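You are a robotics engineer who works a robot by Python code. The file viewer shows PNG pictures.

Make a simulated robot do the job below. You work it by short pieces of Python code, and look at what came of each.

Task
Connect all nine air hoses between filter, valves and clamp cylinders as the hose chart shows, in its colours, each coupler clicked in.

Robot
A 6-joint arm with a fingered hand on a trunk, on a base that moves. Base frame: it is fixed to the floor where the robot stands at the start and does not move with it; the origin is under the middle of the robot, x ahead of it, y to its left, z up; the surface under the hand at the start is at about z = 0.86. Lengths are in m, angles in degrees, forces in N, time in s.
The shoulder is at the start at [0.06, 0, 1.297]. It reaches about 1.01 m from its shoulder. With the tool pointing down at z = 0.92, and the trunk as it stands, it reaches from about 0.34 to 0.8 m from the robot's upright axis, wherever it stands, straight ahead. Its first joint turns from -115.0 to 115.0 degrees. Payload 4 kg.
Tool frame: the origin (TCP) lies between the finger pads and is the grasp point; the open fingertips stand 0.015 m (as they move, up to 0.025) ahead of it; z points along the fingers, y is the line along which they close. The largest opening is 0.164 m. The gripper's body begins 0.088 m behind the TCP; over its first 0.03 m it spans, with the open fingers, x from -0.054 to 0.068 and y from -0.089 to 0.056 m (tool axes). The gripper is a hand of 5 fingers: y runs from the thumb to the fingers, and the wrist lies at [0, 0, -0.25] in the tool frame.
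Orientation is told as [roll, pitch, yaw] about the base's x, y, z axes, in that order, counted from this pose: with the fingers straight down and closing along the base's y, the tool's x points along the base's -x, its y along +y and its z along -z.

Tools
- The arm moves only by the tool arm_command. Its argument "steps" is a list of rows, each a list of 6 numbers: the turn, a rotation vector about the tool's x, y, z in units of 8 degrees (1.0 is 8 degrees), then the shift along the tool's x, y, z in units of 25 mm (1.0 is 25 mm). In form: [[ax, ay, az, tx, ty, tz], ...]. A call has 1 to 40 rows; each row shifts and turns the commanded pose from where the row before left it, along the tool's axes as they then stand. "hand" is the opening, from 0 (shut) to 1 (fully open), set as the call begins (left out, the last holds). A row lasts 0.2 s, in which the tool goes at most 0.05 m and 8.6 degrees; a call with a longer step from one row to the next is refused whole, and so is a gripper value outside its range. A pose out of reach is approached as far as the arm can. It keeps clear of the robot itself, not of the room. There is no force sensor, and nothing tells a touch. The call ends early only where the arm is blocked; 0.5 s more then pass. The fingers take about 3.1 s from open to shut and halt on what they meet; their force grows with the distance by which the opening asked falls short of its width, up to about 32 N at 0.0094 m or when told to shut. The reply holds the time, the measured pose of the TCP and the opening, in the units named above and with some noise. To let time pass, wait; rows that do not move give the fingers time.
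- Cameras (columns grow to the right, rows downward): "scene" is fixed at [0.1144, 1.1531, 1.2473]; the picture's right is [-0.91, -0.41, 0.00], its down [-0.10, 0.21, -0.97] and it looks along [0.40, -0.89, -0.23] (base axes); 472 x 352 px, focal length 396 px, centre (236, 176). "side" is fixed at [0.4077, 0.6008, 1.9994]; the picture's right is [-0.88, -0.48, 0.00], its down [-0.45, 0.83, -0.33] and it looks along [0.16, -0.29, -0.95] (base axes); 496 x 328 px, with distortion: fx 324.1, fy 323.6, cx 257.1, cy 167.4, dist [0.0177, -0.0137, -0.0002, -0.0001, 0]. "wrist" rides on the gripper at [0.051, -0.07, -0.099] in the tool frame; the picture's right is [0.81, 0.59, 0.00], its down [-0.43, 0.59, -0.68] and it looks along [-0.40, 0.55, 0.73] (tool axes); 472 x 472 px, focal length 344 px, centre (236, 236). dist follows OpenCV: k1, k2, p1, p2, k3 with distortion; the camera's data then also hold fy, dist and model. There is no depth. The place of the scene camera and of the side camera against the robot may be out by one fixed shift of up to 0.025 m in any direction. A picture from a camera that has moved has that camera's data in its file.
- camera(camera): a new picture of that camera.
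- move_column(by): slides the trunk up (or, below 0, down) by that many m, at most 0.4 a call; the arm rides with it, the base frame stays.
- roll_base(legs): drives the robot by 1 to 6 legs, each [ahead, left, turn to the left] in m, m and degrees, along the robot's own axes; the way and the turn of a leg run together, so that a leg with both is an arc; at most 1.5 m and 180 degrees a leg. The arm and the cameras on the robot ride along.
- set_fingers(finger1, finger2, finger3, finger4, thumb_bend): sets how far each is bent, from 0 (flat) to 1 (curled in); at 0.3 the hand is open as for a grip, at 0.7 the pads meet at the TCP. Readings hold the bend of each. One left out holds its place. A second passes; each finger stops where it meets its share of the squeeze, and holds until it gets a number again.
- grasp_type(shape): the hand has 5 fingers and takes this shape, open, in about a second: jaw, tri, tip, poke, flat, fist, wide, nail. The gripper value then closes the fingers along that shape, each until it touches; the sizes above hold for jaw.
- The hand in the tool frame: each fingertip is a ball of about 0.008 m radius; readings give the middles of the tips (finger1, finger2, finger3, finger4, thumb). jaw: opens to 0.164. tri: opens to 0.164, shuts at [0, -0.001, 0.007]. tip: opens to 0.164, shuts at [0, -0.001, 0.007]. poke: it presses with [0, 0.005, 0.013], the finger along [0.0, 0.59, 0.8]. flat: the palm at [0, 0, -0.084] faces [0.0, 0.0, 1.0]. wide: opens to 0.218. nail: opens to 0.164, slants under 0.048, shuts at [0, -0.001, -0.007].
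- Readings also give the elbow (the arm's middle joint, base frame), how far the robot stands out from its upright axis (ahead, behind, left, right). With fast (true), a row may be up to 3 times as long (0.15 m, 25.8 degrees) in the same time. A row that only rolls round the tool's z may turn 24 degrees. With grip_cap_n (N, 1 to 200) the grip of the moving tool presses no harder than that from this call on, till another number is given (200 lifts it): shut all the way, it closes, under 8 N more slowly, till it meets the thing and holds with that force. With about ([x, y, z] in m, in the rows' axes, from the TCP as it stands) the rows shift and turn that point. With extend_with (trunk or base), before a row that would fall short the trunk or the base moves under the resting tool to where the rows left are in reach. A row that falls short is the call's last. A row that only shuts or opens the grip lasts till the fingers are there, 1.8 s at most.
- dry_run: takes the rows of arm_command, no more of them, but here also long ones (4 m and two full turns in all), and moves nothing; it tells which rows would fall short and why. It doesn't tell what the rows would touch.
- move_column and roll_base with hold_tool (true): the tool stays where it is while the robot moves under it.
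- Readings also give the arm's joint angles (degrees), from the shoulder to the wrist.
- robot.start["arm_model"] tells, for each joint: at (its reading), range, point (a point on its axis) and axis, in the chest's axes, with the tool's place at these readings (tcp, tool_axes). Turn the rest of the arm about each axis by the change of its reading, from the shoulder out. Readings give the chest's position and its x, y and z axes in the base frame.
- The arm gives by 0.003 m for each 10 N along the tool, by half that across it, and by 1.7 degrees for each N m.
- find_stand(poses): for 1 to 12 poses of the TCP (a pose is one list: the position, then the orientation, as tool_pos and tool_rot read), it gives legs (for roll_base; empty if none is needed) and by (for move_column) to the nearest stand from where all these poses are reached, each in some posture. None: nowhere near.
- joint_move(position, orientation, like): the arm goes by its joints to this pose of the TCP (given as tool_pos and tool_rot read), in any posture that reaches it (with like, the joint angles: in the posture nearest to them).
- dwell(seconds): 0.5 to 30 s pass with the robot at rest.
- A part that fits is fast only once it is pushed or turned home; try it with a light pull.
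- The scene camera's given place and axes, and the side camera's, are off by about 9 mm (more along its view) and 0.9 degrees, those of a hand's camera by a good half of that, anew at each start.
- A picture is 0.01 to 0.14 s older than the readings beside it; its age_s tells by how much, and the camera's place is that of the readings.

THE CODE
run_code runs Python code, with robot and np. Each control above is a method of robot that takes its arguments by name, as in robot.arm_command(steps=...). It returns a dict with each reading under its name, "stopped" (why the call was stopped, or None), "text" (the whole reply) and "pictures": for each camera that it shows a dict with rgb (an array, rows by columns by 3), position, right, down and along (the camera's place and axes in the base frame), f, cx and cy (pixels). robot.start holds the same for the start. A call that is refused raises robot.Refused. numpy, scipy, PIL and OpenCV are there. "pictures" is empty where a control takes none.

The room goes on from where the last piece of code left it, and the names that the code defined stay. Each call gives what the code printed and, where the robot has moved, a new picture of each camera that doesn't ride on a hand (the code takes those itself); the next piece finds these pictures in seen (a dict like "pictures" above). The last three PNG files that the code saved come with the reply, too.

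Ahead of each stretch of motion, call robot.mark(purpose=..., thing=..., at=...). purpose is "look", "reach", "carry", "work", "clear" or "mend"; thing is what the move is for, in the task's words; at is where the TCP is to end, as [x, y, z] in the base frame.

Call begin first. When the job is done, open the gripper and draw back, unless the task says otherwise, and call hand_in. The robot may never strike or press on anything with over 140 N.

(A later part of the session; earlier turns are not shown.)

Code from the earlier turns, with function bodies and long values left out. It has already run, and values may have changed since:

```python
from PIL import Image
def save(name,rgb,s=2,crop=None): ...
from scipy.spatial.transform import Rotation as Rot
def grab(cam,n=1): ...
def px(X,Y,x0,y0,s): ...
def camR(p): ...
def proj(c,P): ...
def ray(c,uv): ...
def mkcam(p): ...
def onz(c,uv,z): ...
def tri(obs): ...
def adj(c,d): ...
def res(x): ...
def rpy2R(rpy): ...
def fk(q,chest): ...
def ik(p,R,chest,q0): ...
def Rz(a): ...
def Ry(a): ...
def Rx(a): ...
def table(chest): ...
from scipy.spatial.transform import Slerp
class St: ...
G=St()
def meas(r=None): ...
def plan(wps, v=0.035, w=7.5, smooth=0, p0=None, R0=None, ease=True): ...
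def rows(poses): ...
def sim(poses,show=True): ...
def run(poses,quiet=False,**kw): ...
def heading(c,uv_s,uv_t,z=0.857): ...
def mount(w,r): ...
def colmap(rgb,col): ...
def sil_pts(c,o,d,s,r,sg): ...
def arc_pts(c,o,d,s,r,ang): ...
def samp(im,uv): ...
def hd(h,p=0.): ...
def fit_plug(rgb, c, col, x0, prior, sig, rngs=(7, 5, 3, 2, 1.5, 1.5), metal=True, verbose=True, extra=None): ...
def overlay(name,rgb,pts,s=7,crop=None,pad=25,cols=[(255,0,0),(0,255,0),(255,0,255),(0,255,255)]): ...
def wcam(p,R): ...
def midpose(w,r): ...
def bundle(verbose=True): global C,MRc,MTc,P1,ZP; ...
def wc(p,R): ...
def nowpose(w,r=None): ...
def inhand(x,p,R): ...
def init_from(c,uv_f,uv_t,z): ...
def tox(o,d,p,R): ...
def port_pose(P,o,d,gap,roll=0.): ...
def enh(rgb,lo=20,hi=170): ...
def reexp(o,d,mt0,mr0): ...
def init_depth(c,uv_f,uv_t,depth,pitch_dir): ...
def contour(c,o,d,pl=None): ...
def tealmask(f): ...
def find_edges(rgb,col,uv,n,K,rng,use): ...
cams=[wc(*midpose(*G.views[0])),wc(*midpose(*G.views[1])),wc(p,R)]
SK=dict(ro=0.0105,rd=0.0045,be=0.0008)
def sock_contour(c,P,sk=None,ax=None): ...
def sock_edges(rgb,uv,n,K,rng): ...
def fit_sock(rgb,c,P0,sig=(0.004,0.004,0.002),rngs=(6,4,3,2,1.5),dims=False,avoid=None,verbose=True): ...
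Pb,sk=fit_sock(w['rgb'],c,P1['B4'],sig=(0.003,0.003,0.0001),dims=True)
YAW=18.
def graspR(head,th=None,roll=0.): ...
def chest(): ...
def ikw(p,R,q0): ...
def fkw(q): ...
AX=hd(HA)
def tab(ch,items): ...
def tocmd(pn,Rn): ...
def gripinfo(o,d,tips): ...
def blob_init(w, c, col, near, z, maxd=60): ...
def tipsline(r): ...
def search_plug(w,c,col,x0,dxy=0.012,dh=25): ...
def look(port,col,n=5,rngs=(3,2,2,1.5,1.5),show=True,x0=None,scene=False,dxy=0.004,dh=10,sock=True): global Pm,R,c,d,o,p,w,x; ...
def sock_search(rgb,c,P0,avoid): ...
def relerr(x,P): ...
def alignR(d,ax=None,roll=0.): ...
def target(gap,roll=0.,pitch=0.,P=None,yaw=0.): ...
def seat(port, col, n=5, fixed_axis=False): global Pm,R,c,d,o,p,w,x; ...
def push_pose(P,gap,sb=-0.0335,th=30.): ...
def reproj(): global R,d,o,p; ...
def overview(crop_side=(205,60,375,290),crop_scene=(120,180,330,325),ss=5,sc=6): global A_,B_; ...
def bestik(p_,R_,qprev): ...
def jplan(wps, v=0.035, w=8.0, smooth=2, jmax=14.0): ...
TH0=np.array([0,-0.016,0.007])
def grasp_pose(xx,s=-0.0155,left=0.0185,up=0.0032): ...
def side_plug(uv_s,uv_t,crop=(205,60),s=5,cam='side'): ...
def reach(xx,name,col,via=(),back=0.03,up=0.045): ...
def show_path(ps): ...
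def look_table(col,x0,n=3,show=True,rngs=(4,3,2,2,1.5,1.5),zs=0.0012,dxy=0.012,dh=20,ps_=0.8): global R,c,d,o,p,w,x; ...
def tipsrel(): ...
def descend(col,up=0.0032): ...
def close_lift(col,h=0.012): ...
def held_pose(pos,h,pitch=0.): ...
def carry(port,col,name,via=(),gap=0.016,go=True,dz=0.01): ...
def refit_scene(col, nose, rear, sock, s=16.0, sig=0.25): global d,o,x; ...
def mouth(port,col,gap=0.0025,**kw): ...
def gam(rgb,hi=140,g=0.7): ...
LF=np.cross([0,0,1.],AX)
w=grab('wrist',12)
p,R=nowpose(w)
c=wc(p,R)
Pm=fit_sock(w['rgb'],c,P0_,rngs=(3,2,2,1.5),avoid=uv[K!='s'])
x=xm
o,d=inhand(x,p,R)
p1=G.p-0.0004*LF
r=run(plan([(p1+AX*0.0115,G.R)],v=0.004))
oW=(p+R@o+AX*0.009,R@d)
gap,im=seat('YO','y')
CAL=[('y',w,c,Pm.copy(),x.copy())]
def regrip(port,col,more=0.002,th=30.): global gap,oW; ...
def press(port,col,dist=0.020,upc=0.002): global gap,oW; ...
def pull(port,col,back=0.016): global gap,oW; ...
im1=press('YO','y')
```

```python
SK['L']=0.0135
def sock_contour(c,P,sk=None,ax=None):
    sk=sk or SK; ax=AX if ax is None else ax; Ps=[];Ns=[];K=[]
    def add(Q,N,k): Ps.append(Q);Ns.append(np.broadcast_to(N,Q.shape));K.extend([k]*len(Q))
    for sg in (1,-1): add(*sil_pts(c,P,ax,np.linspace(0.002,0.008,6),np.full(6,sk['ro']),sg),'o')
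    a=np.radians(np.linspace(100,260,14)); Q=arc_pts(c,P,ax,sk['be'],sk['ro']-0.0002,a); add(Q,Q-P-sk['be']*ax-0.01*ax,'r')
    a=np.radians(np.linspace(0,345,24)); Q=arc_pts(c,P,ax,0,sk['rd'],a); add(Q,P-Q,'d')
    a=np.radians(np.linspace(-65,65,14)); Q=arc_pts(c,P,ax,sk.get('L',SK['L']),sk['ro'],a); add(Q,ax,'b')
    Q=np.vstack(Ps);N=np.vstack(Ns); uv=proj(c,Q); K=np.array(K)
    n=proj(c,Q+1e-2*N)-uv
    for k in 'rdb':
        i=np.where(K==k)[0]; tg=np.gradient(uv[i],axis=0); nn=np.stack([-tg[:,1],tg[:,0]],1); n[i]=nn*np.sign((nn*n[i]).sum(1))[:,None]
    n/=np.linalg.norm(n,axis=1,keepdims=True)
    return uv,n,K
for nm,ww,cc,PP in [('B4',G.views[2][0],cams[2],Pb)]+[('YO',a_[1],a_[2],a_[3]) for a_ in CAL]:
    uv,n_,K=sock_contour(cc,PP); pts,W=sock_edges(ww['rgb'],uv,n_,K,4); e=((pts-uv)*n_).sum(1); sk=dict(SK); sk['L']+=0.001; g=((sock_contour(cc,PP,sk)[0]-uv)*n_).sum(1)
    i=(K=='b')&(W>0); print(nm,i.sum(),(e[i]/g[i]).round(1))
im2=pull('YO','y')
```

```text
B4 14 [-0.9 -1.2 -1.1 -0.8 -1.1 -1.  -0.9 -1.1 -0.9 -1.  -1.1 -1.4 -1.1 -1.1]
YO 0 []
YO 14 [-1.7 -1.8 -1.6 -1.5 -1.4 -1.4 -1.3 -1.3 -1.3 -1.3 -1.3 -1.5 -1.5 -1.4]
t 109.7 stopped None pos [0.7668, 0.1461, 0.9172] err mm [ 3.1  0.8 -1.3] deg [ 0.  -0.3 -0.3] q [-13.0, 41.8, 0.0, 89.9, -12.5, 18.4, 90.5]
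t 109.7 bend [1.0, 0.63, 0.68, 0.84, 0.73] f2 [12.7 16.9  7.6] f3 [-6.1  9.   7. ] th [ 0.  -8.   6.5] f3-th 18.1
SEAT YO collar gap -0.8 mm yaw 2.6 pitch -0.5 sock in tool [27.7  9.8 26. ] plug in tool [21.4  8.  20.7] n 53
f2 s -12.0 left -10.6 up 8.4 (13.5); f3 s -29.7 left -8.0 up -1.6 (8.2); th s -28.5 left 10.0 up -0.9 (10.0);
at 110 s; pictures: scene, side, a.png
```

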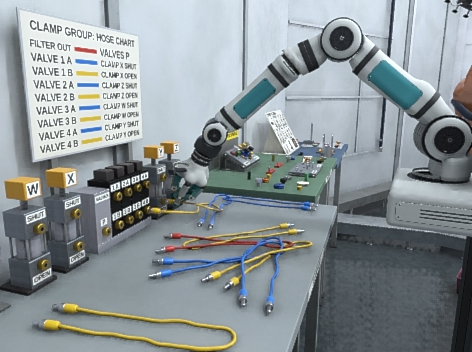

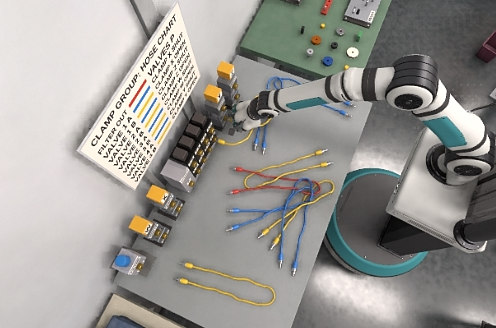

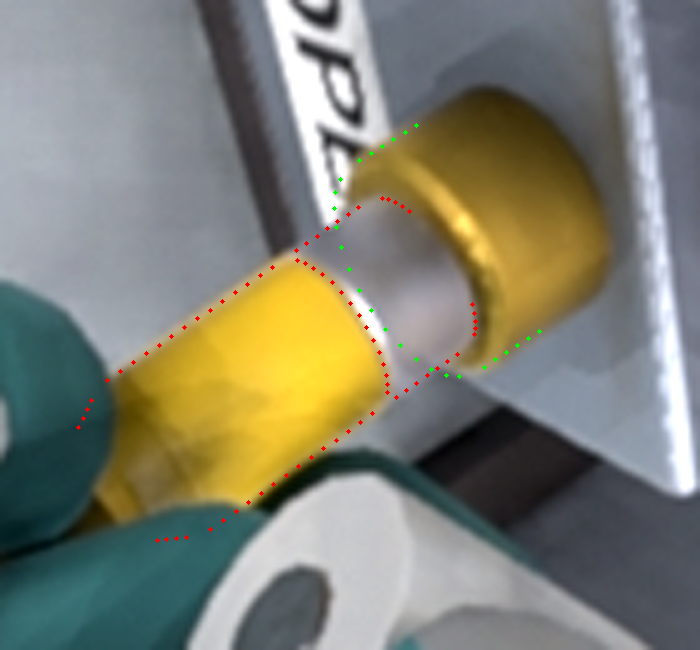

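```python
SK['L']=0.0123
def release(name):
    robot.mark(purpose='clear',thing=name,at=[float(v) for v in G.p+[-0.03,0,0.045]])
    r=robot.set_fingers(finger2=0.648,finger3=0.62,thumb_bend=0.66); G.last=r; tipsline(r)
oW=(p+R@o,R@d); release('yellow hose coupler in clamp Y OPEN')
reproj(); gap,im=seat('YO','y',n=1)
ims=[]
for col,ww,cc,PP,xx in CAL:
    P_=fit_sock(ww['rgb'],cc,PP,rngs=(3,2,1.5),avoid=contour(cc,xx[:3],hd(*xx[3:]))[0],sig=(0.004,0.004,0.004))
    uv,n_,K=contour(cc,xx[:3],hd(*xx[3:])); pts,W=find_edges(ww['rgb'],col,uv,n_,K,2,'sfhcne'); e=((pts-uv)*n_).sum(1); dep=(xx[:3]-cc['t'])@cc['R'][:,2]
    for k in 'shcne':
        i=(K==k)&(W>0.3); print(k,(e[i]*dep/344.5*1e3).round(2))
    relerr(xx,P_)
    m=uv[K=='c'].mean(0).astype(int); ims.append(overlay(None,enh(ww['rgb'],20,190),[uv,pts[W>0.3]],s=9,crop=(m[0]-45,m[1]-40,m[0]+40,m[1]+40)))
Image.fromarray(np.hstack(ims)).save('b.png')
overview()
```

```text
t 110.7 bend [1.0, 0.64, 0.62, 0.84, 0.66] f2 [11.5 15.   6. ] f3 [-14.   19.2   7.3] th [  0.4 -14.8   5. ] f3-th 37.0
SEAT YO collar gap 0.8 mm yaw 1.7 pitch -0.3 sock in tool [30.9 10.  29.1] plug in tool [23.3  7.4 23.2] n 65
f2 s -16.8 left -10.3 up 10.3 (14.6); f3 s -36.2 left -21.5 up -2.6 (21.7); th s -33.4 left 15.2 up 1.0 (15.2); 
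sock [0.8052 0.1492 0.909 ] d [-0.5 -0.5 -0.7] {'o': (12, -0.18), 'r': (8, 0.56), 'd': (0, None)} sd [0.09 0.25 0.36]
s [-0.18 -0.06 -0.02]
h []
c [-0.09 -0.02  0.    0.04  0.03 -0.12 -0.24 -0.05 -0.08  0.02 -0.03  0.05
  0.07 -0.08]
n [-0.2  -0.18 -0.13 -0.38 -0.29  0.49  0.1  -0.58 -0.46 -0.35 -0.39 -0.36
 -0.05]
e [ 0.44  0.42  0.45  0.29  0.1  -0.01 -0.01 -0.16 -0.14 -0.11]
tip-sock along,left,up mm [7.8 0.2 0.2] yaw 0.6 pitch 2.6
sock [0.8071 0.1495 0.9083] d [ 0.8 -0.7 -1. ] {'o': (12, -0.14), 'r': (6, 0.2), 'd': (0, None)} sd [0.26 0.19 0.29]
s [ 0.09  0.05  0.03  0.07  0.08  0.03  0.03  0.01 -0.06  0.05 -0.   -0.09
 -0.08 -0.06  0.   -0.    0.02  0.09  0.03 -0.   -0.   -0.05  0.   -0.06
 -0.02 -0.02 -0.07 -0.16]
h [-0.06 -0.04 -0.02  0.02 -0.08 -0.03 -0.01  0.01]
c [0.74 0.48 0.25 0.53 0.28 0.41 0.35 0.2  0.21 0.21 0.27 0.24 0.19]
n [ 0.2   0.3   0.06  0.07  0.57  0.07 -0.54  0.1  -0.69  0.19 -0.12 -0.01
  0.59  0.36 -0.56 -0.65 -0.5   0.5  -0.45  0.18]
e [-0.05 -0.24 -0.36 -0.38 -0.32  0.43 -0.11  0.14]
tip-sock along,left,up mm [7.2 1.4 1.5] yaw 0.9 pitch 2.5
scene crop (120, 180, 330, 325) 6 side crop (205, 60, 375, 290) 5
at 111 s; pictures: scene, side, b.png, sc.png, sd.png
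```

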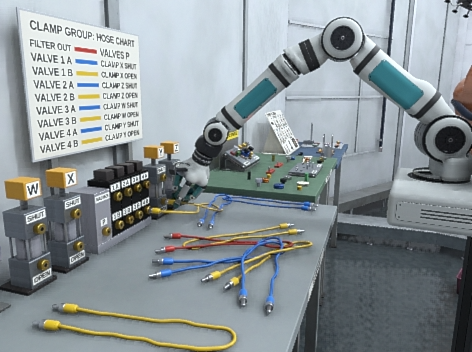

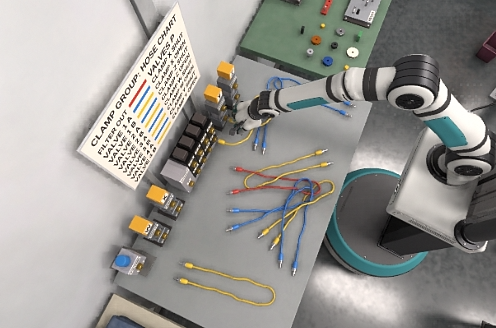

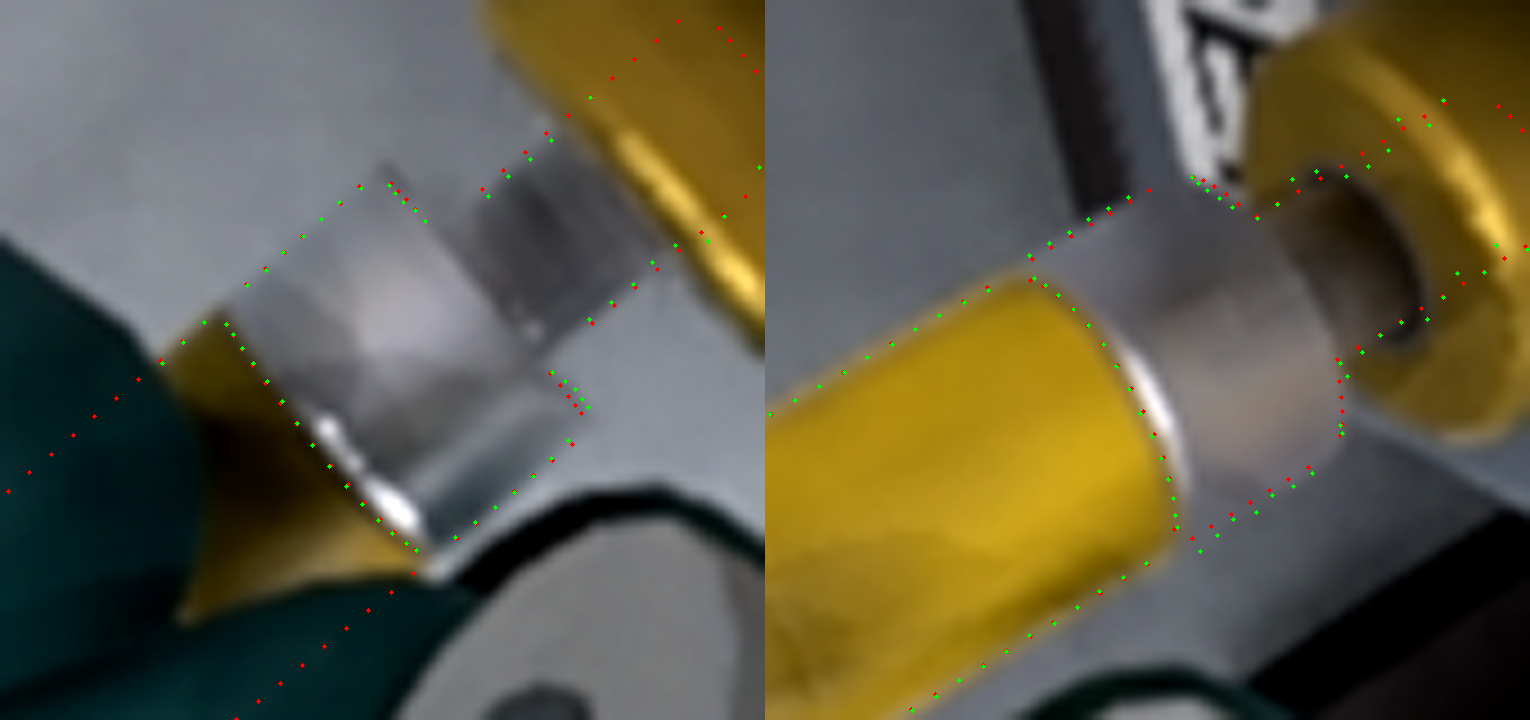

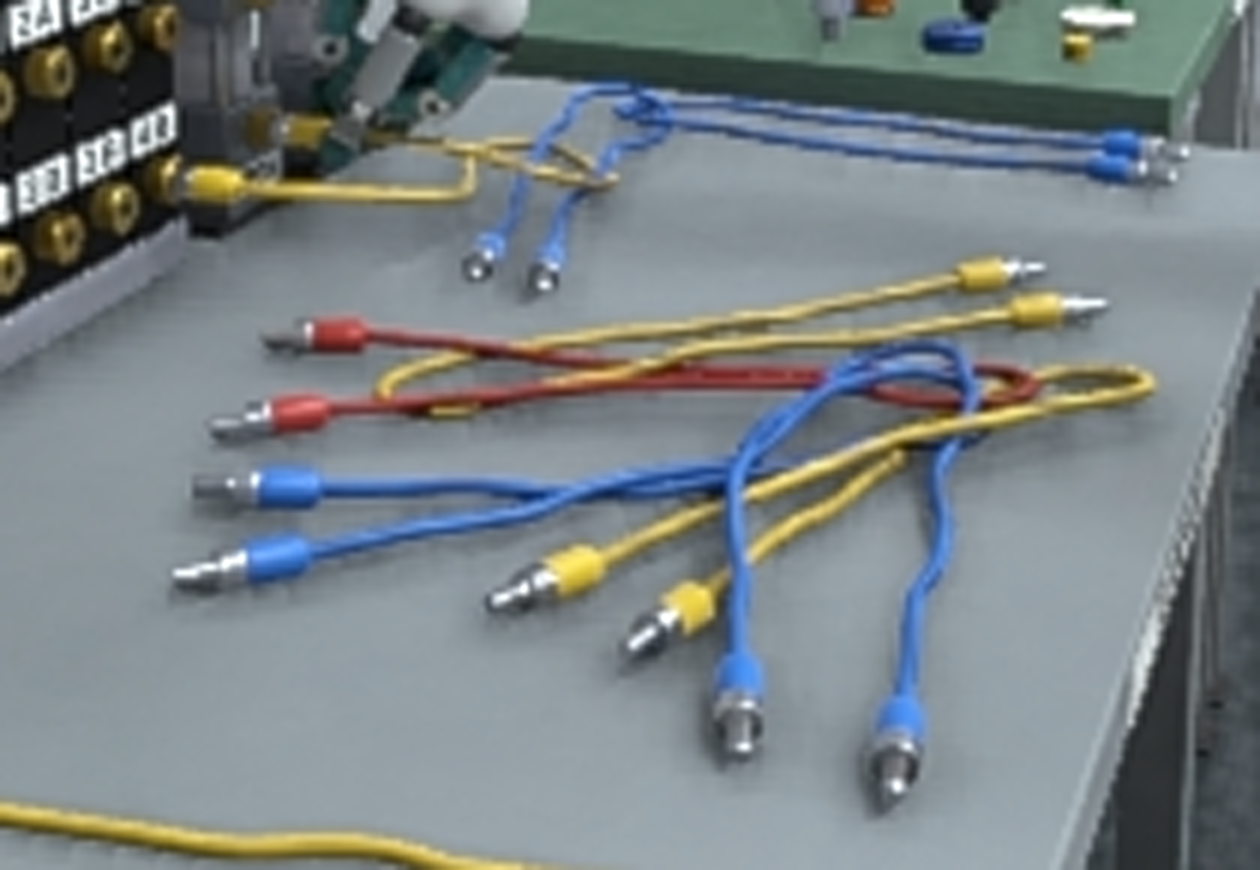

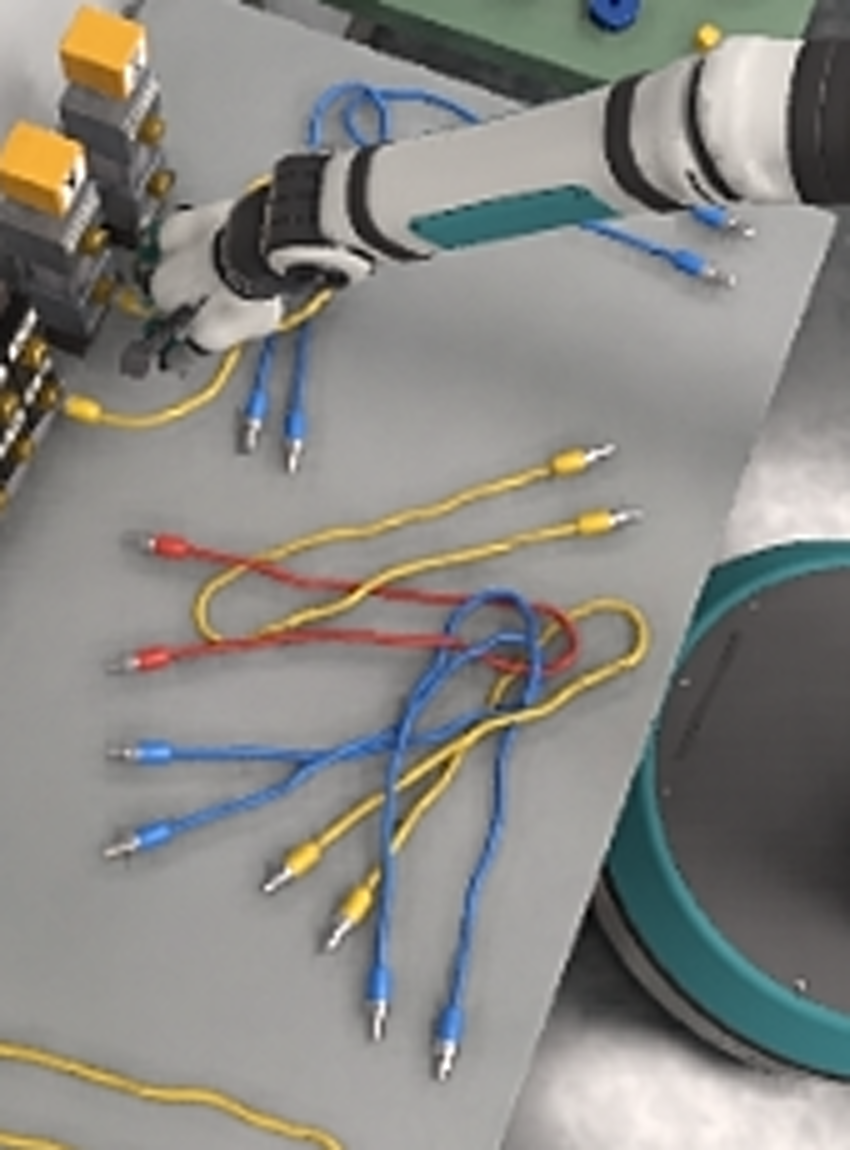

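```python
def floor_path(ps,zmin,n0=3,n1=4):
    # keep the middle of a free path above zmin, blending in and out
    out=list(ps); N=len(ps)
    lift=np.array([max(0,zmin-a[0][2]) for a in ps]); k=np.arange(N)
    lift*=np.clip((k-n0+1)/3,0,1)*np.clip((N-1-n1-k)/3+0.34,0,1)
    lift=np.convolve(np.r_[0,lift,0],[.25,.5,.25],'valid'); lift[-1]=0
    return [(a[0]+[0,0,l],a[1]) for a,l in zip(ps,lift)]
def go_reach(xx,name,col,zmin=0.95,via=(),**kw):
    ps=floor_path(reach(xx,name,col,via=via,**kw),zmin); rw=np.array(rows(ps)); assert np.linalg.norm(rw[:,3:],axis=1).max()<2
    Q,e=sim(ps); assert e<0.1 and np.abs(Q[:,5]).max()<80.5
    r=run(ps); tipsline(r); look_table(col,xx)
TH=33.
xx=side_plug((568,461),(612,450)); xx[3]%=360
go_reach(xx,'yellow hose coupler for clamp Z OPEN','y')
```

```text
plug [ 4.387000e-01  8.360000e-02  8.685000e-01 -1.362971e+02  0.000000e+00] L 0.034
rows 36 qmin [ -22.   32.   90.  -13.   19. -123.] qmax [-13.  41. 101. -12.  75.  90.]  zmin 0.914 zmax 0.960
rows 36 min [ -22.   30.    0.   90.  -13.   19. -123.] max [-13.  41.   0. 101. -12.  75.  90.] end [ -22.   37.    0.  101.  -12.   74. -123.] err 0.0 maxstep 7.7
t 118.2 stopped None pos [0.4686, 0.1098, 0.9119] err mm [ 0.9  3.1 -2. ] deg [ 0.1 -0.  -0.2] q [-21.6, 36.9, 0.0, 100.8, -12.2, 73.7, -123.3]
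t 118.2 bend [1.0, 0.64, 0.62, 0.84, 0.66] f2 [12.5 15.5  7. ] f3 [-14.   19.2   7.3] th [  0.  -16.7   6.5] f3-th 38.5
off [ 0.6  2.6 -2. ] fit [0.4369 0.0865 0.8671] [227.6   0.7] {'s': (25, 0.02), 'f': (15, 0.03), 'h': (1, 0.07), 'c': (12, 0.29), 'n': (20, -0.14), 'e': (8, -0.06), 't': (7, -0.06)} sd [0.42 0.04 0.52 0.29 0.42]
a.png crop (90, 20, 400, 300) s 3
at 118 s; pictures: scene, side, a.png
```

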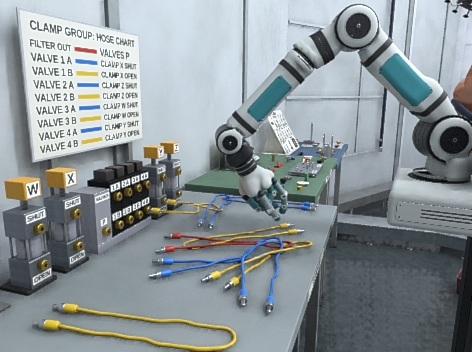

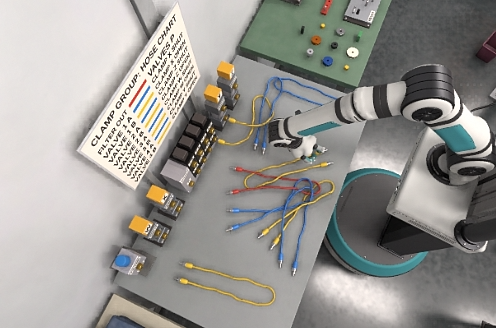

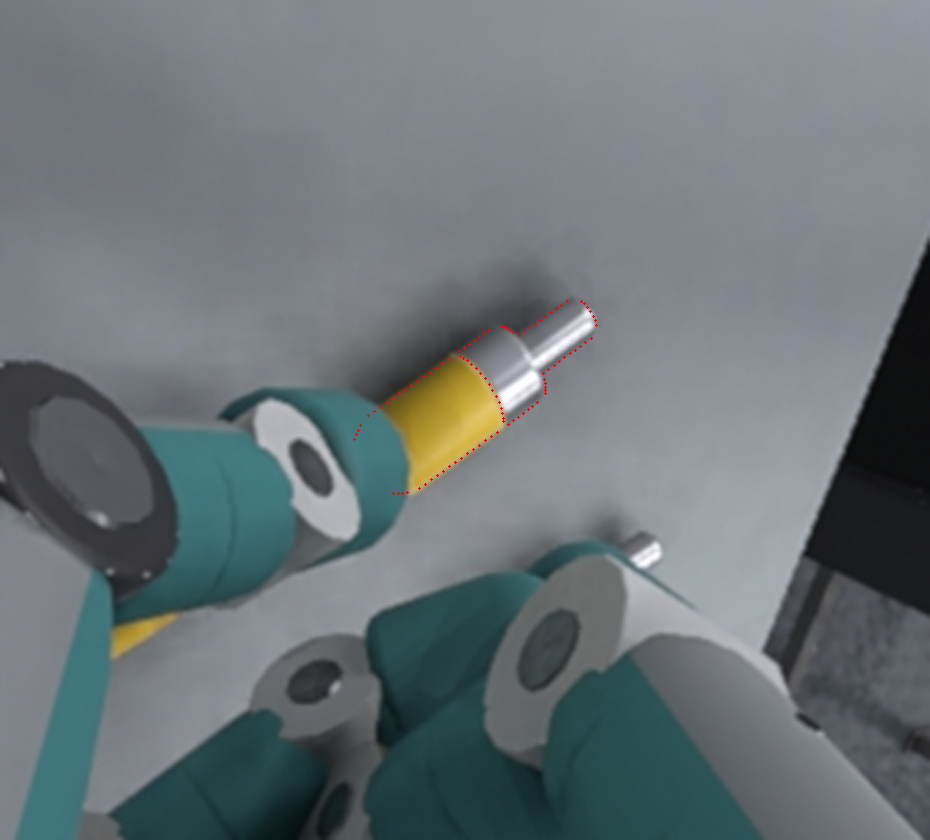

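```python
def pick(col):
    t=descend(col)
    ok=abs(t[1][1]-18.3)<2.5 and abs(t[1][0]+15.5)<2.5 and t[1][2]<4.6
    if not ok:
        dv=(-15.5-t[1][0])*hd(x[3])+(18.3-t[1][1])*np.cross([0,0,1.],hd(x[3]))+np.array([0,0,min(0,3.0-t[1][2])])
        print('correct',dv.round(1))
        if np.linalg.norm(dv)>7: return False
        run([(G.p+dv*1e-3,G.R)]); look_table(col,x,dxy=0.005,dh=7.5,zs=0.0008); print(tipsrel().round(1))
    close_lift(col); return True
pick('y')
```

```text
t 119.8 stopped None pos [0.4504, 0.0937, 0.8788] err mm [ 1.4  0.7 -1.7] deg [-0.1  0.1 -0.1] q [-21.8, 37.8, 0.0, 105.8, -14.8, 67.5, -124.1]
off [ 0.9  1.2 -0.9] fit [0.4375 0.0855 0.8685] [227.1   0.5] {'s': (4, -0.04), 'f': (15, 0.0), 'h': (4, -0.13), 'c': (12, -0.16), 'n': (20, -0.07), 'e': (9, 0.05), 't': (6, -0.03)} sd [0.39 0.06 0.48 0.28 0.44]
a.png crop (90, 20, 400, 300) s 3
f3 [-16.7 -19.4   0.9] th [-15.6  19.1   2.9]
t 121.0 bend [1.0, 0.64, 0.66, 0.84, 0.69] f2 [12.5 15.5  7. ] f3 [-9.8 12.9  6.8] th [  0.5 -14.9   5.9] f3-th 29.7
t 122.5 bend [1.0, 0.64, 0.66, 0.84, 0.69] f2 [12.5 15.5  7. ] f3 [-9.8 12.9  6.8] th [  0.3 -14.6   4.7] f3-th 29.4
fit [0.4397 0.0851 0.8693] [-132.1   -0.6] {'s': (14, -0.11), 'f': (9, 0.06), 'h': (4, 0.14), 'c': (12, 0.14), 'n': (20, -0.14), 'e': (10, 0.11), 't': (6, -0.01)} sd [0.51 0.09 0.6  0.45 0.53]
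inhand [-0.4  0.  25.1] tilt 33.8 yaw 0.3
f2 s 4.1 left -10.8 up 24.5 (26.8); f3 s -14.4 left -15.1 up 12.5 (19.6); th s -14.5 left 14.2 up 14.8 (20.5);
at 122 s; pictures: scene, side, a.png
```

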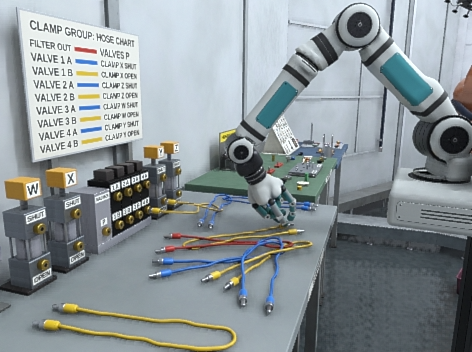

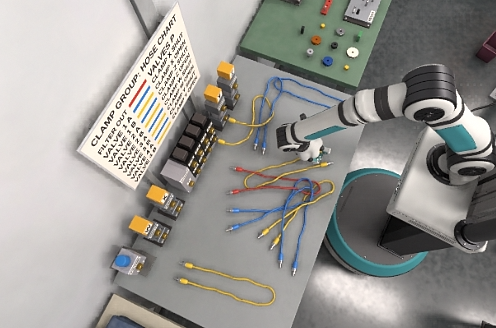

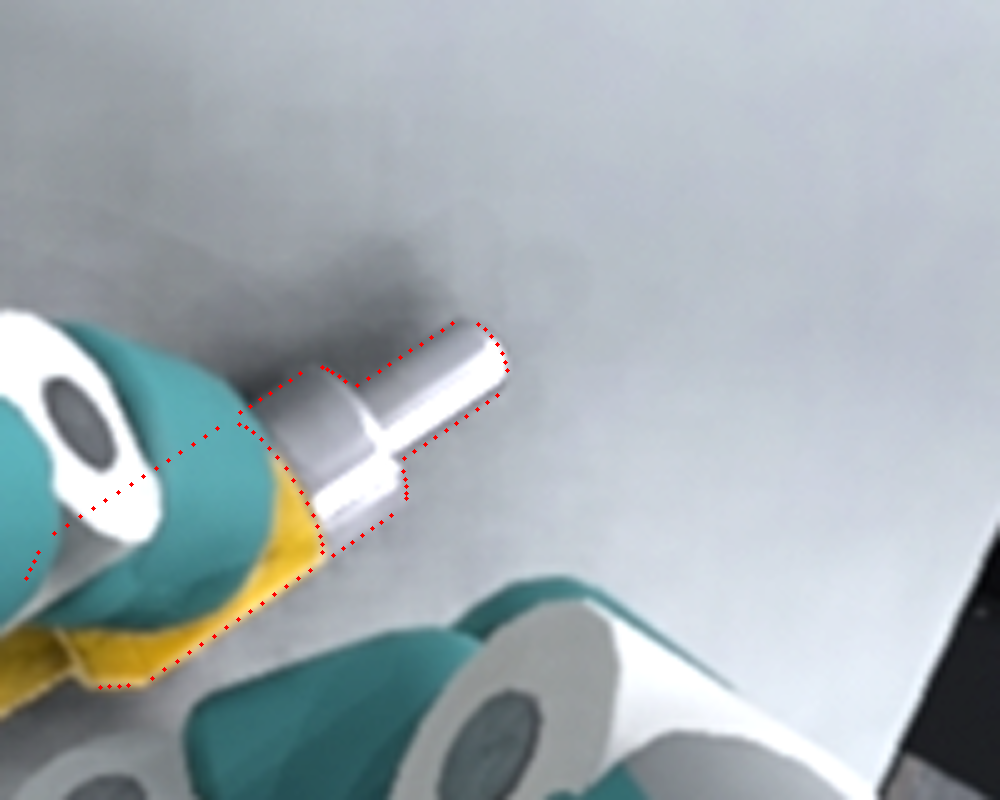

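```python
def gapw(): t=np.array(G.last['fingertips']); return np.linalg.norm(t[2]-t[4])*1e3
def close_lift(col,h=0.012):
    for i in range(3):
        r=robot.set_fingers(finger3=0.71); G.last=r; tipsline(r)
        if gapw()<26.3: break
    else:
        print('no squeeze'); return False
    r=run([(G.p,G.R),(G.p+[0,0,0.001],G.R),(G.p+[0,0,h*0.45],G.R),(G.p+[0,0,h],G.R)],quiet=True); tipsline(r)
    o0=np.array([0.0075,-0.0025,0.0155]); d0=Rz(YAW-13)@np.array([np.cos(0.52),0,np.sin(0.52)])
    ww=grab('wrist',1); pp,RR=nowpose(ww)
    look(None,col,x0=tox(o0,d0,pp,RR),dxy=0.007,dh=20); return True
robot.mark(purpose='mend',thing='yellow hose coupler for clamp Z OPEN',at=[float(v) for v in G.p-[0,0,0.012]])
r=run([(G.p+[0,0,-0.005],G.R),(G.p+[0,0,-0.010],G.R),(G.p+[0,0,-0.0125],G.R)]); tipsline(r)
look_table('y',np.r_[0.4395,0.085,0.8685,228,0],dxy=0.005,dh=7.5,zs=0.0008); print(tipsrel().round(1))
if tipsrel()[:,2].mean()<4.5: close_lift('y')
```

```text
t 123.5 stopped None pos [0.4486, 0.0932, 0.8791] err mm [-0.4  0.2 -0.9] deg [-0.2  0.2 -0.1] q [-21.9, 37.7, 0.0, 106.0, -14.8, 67.4, -124.1]
t 123.5 bend [1.0, 0.64, 0.66, 0.84, 0.69] f2 [12.5 15.5  7. ] f3 [-9.8 12.9  6.8] th [  0.3 -14.6   4.7] f3-th 29.4
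off [-0.2  1.3 -1. ] fit [0.4393 0.0846 0.8686] [2.28e+02 1.00e-01] {'s': (3, -0.16), 'f': (15, -0.02), 'h': (0, None), 'c': (11, -0.15), 'n': (20, -0.07), 'e': (8, 0.12), 't': (7, 0.12)} sd [0.43 0.07 0.49 0.36 0.41]
a.png crop (90, 20, 400, 300) s 3
[[-14.4 -14.7   1.8]
 [-14.4  14.6   4.2]]
t 124.9 bend [1.0, 0.64, 0.69, 0.85, 0.79] f2 [12.5 15.5  7. ] f3 [-5.3  7.7  8. ] th [ 0.3 -1.1 -6.2] f3-th 17.6
t 126.2 bend [1.0, 0.64, 0.7, 0.84, 0.69] f2 [12.5 15.5  7. ] f3 [-4.5  6.2  6.7] th [ 0.  -7.9 -1.4] f3-th 16.9
fit [0.4437 0.0807 0.8803] [-120.     0.7] {'s': (0, None), 'f': (0, None), 'h': (0, None), 'c': (4, 0.18), 'n': (6, 0.03), 'e': (4, 0.1), 't': (0, None)} sd [2.8  0.3  3.78 3.41 4.62]
inhand [ 7.8 -2.3 15.5] tilt 32.4 yaw 12.4
f2 s 0.5 left -16.0 up 12.5 (20.3); f3 s -14.6 left -9.0 up 2.6 (9.3); th s -15.7 left 6.4 up 9.4 (11.3);
at 126 s; pictures: scene, side, a.png
```

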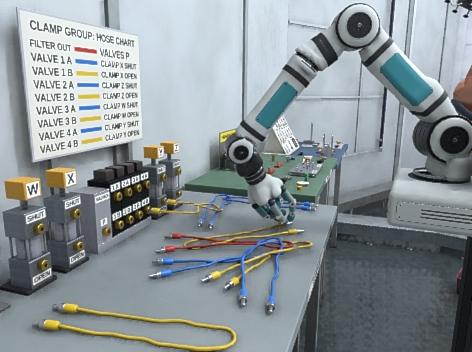

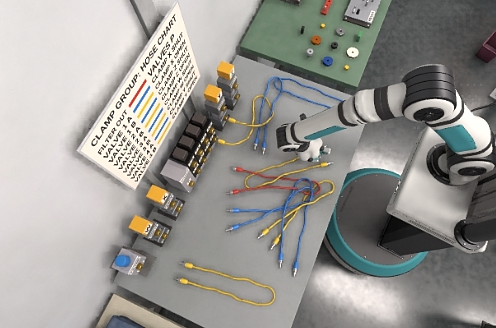

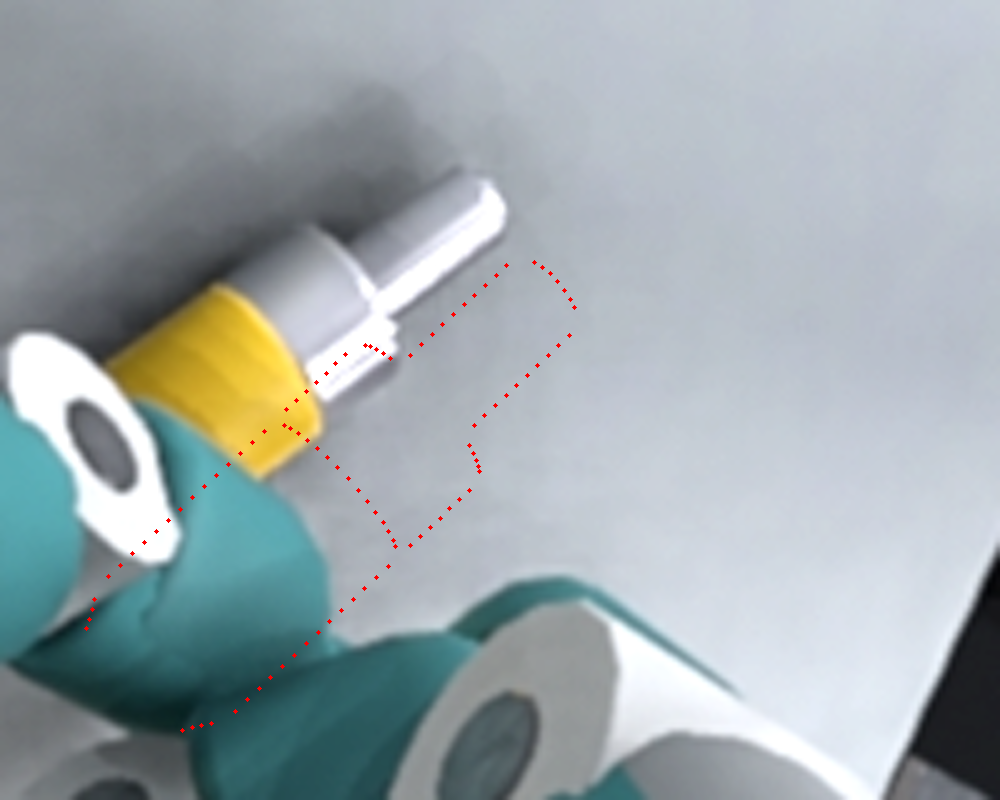

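```python
import inspect
overview(); ww=grab('wrist',3); save('a.png',ww['rgb'],2); print(G.last['bend'],G.p)
```

```text
scene crop (120, 180, 330, 325) 6 side crop (205, 60, 375, 290) 5
[1.0, 0.64, 0.7, 0.84, 0.69] [0.44895389 0.09295448 0.89200021]
at 126 s; pictures: sc.png, sd.png, a.png
```

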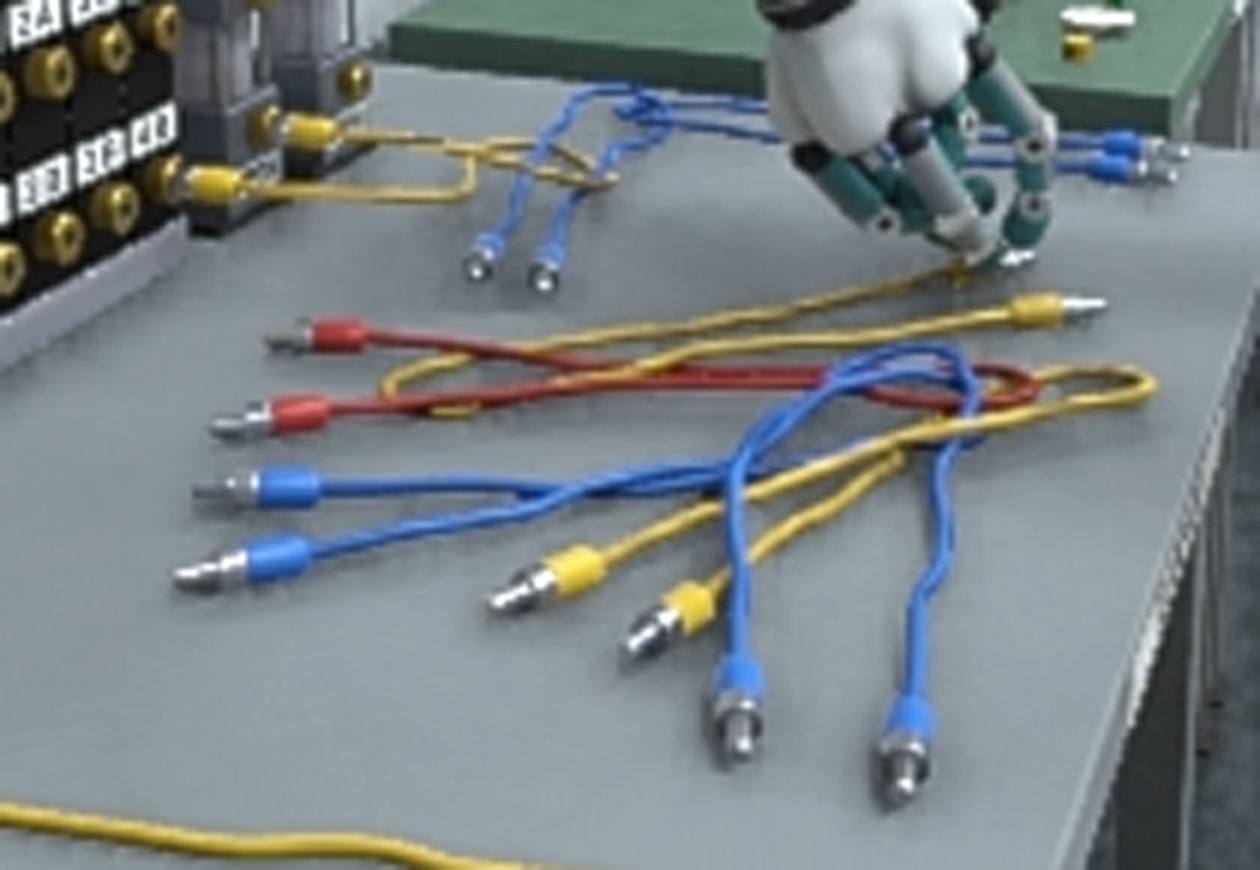

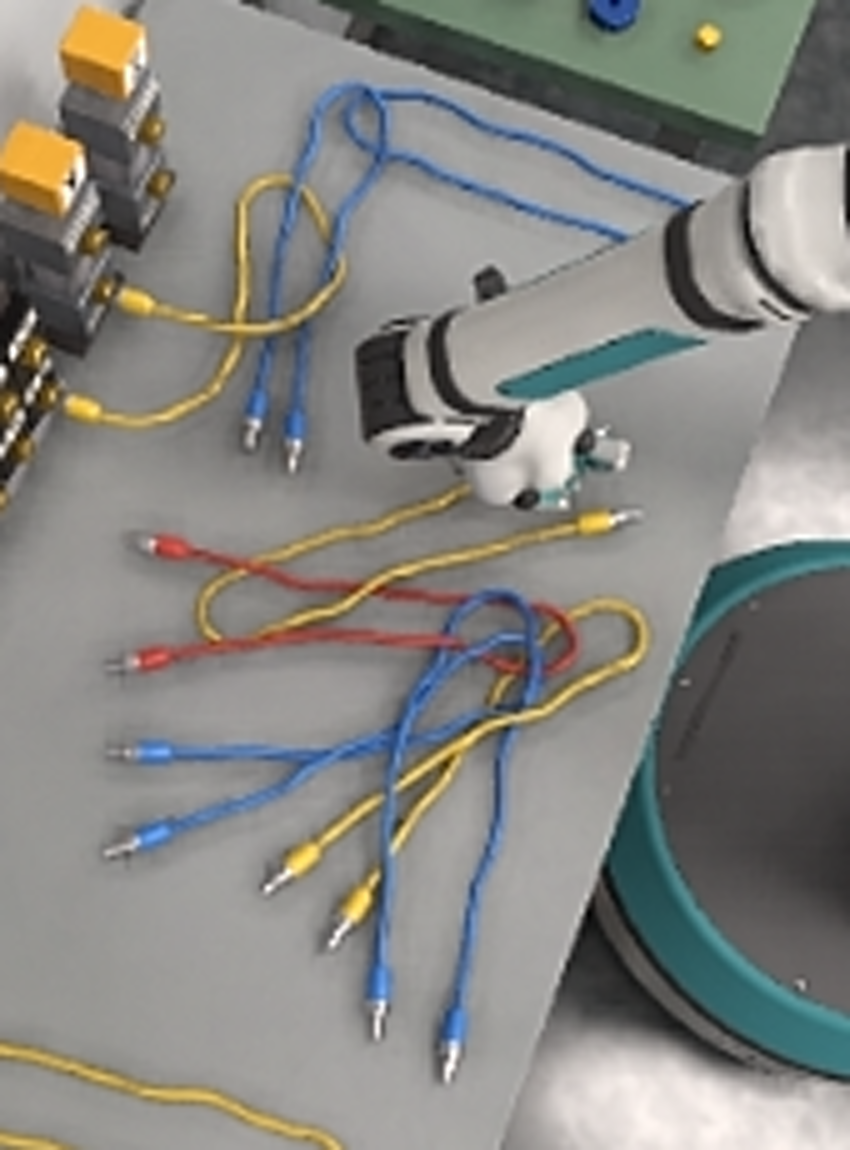

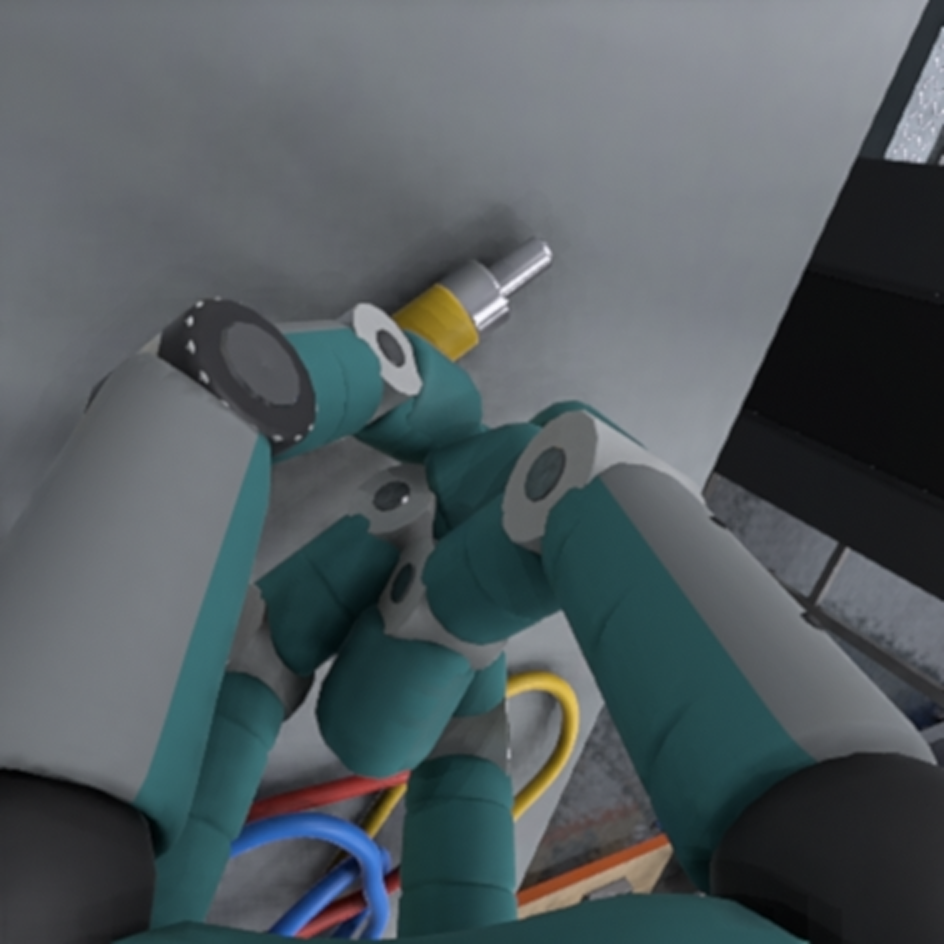

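```python
robot.mark(purpose='mend',thing='yellow hose coupler for Z OPEN',at=[0.452,0.083,0.880])
r=robot.set_fingers(finger2=0.648,finger3=0.62,thumb_bend=0.66); G.last=r; tipsline(r)
look_table('y',np.array([0.447,0.078,ZP,229,0]),dxy=0.008,dh=15); print(tipsrel().round(1)); print(x.round(4))
```

```text
t 127.1 bend [1.0, 0.64, 0.63, 0.84, 0.69] f2 [12.5 15.5  7. ] f3 [-13.5  19.7   6.9] th [ 0.1 -9.1 -0.8] f3-th 32.8
off [ 0.8  1.2 -2.5] fit [0.4456 0.0741 0.8674] [232.5   0.9] {'s': (13, -0.04), 'f': (15, -0.01), 'h': (0, None), 'c': (14, 0.45), 'n': (20, -0.0), 'e': (7, 0.06), 't': (6, -0.04)} sd [0.37 0.04 0.51 0.28 0.47]
a.png crop (90, 20, 400, 300) s 3
[[-22.3 -31.6  12.6]
 [-20.4  -0.1  21.3]]
[4.456000e-01 7.410000e-02 8.674000e-01 2.325073e+02 8.888000e-01]
at 127 s; pictures: scene, side, a.png
```

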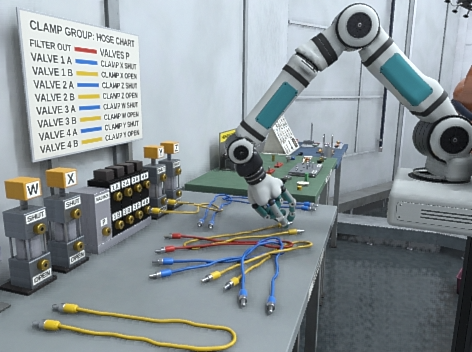

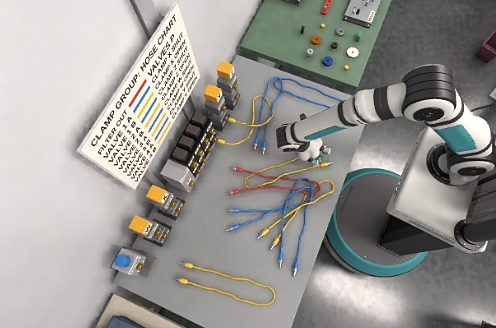

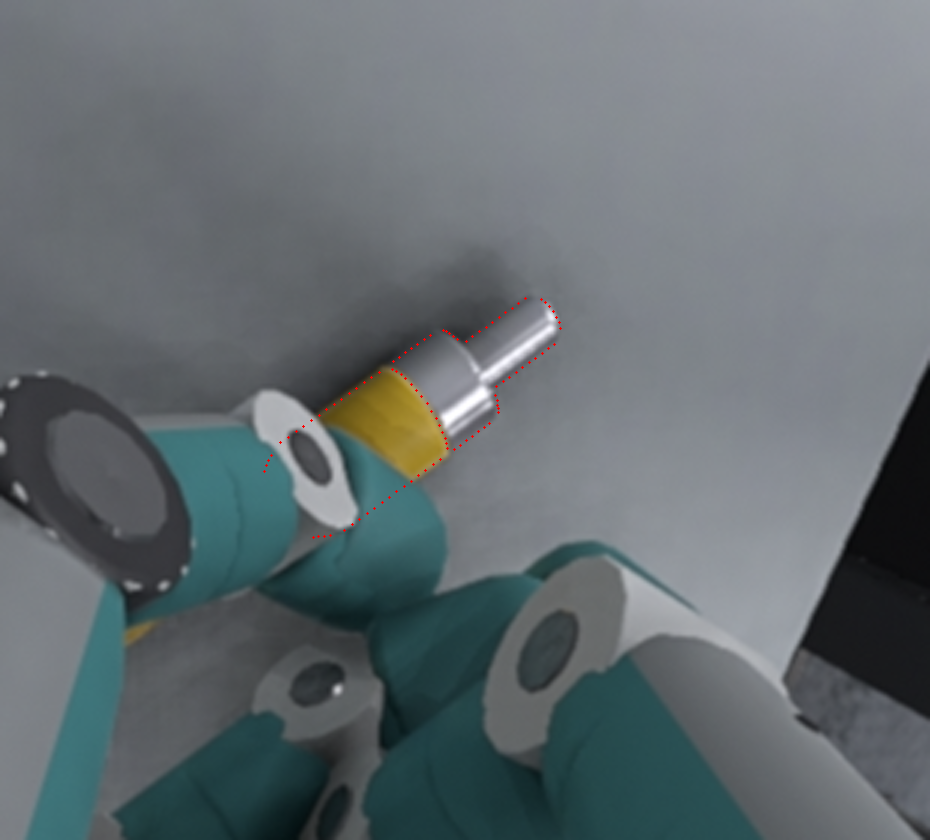

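```python
r=robot.set_fingers(thumb_bend=0.655); G.last=r; tipsline(r)
print(r['text'][:1500])
```

```text
t 128.4 bend [1.0, 0.64, 0.62, 0.84, 0.66] f2 [12.5 15.5  7. ] f3 [-13.4  19.4   7.6] th [  0.  -14.4   3.3] f3-th 36.6
clock: 128.4
tool_pos: [0.4496, 0.0934, 0.8891]
tool_rot: [11.4, 31.3, 68.8]
gripper_width: 0.0423
shape: fingers
bend: [1.0, 0.64, 0.62, 0.84, 0.66]
fingertips: [[-0.0207, 0.0069, -0.0461], [0.0125, 0.0155, 0.007], [-0.0134, 0.0194, 0.0076], [0.0124, 0.0042, -0.016], [0.0, -0.0144, 0.0033]]
joint angles: [-21.9, 36.4, 0.0, 106.1, -14.6, 68.5, -124.4]
elbow: [0.2843, 0.0905, 1.3975]
trunk travel left (down, up): [-0.665, 0.325]
robot x, y, heading: [-0.0002, 0.0016, -0.1]
stands out: [0.607, 0.308, 0.308, 0.308]
chest position: [0.0016, 0.0013, 1.1372]
chest axes: [[1.0, 0.0, -0.0015], [0.0, 1.0, -0.0016], [0.0015, 0.0016, 1.0]]
at 128 s; pictures: scene, side
```

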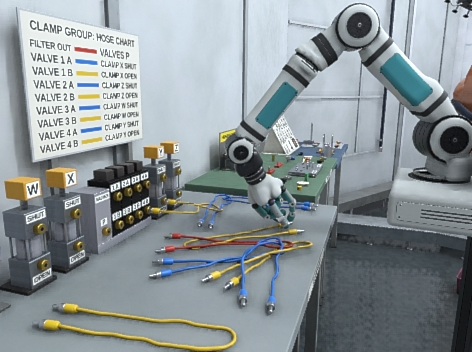

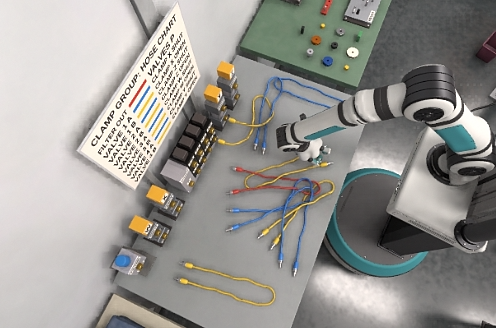

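```python
pg,Rg=tocmd(*grasp_pose(x))
r=run(plan([(np.r_[pg[:2],G.p[2]+0.001],Rg,0.006)],smooth=1)); tipsline(r)
look_table('y',x,dxy=0.005,dh=7.5,zs=0.0008); print(tipsrel().round(1)); print(TH0)
```

```text
t 129.5 stopped None pos [0.4573, 0.0838, 0.8928] err mm [ 0.6  0.9 -0.2] deg [-0.2  0.  -0.2] q [-21.7, 35.8, 0.0, 106.8, -17.6, 67.4, -127.6]
t 129.5 bend [1.0, 0.64, 0.62, 0.84, 0.65] f2 [12.5 15.5  7. ] f3 [-13.4  19.4   7.6] th [ -0.5 -18.1   6.3] f3-th 39.7
off [-0.1  1.7 -1.2] fit [0.446  0.0746 0.8689] [232.2  -0. ] {'s': (14, -0.03), 'f': (14, 0.01), 'h': (4, -0.25), 'c': (11, 0.01), 'n': (20, -0.06), 'e': (9, -0.13), 't': (7, -0.02)} sd [0.4  0.05 0.46 0.33 0.38]
a.png crop (90, 20, 400, 300) s 3
[[-15.8 -20.3  12.8]
 [-16.1  19.3  14.4]]
[ 0.    -0.016  0.007]
at 130 s; pictures: scene, side, a.png
```

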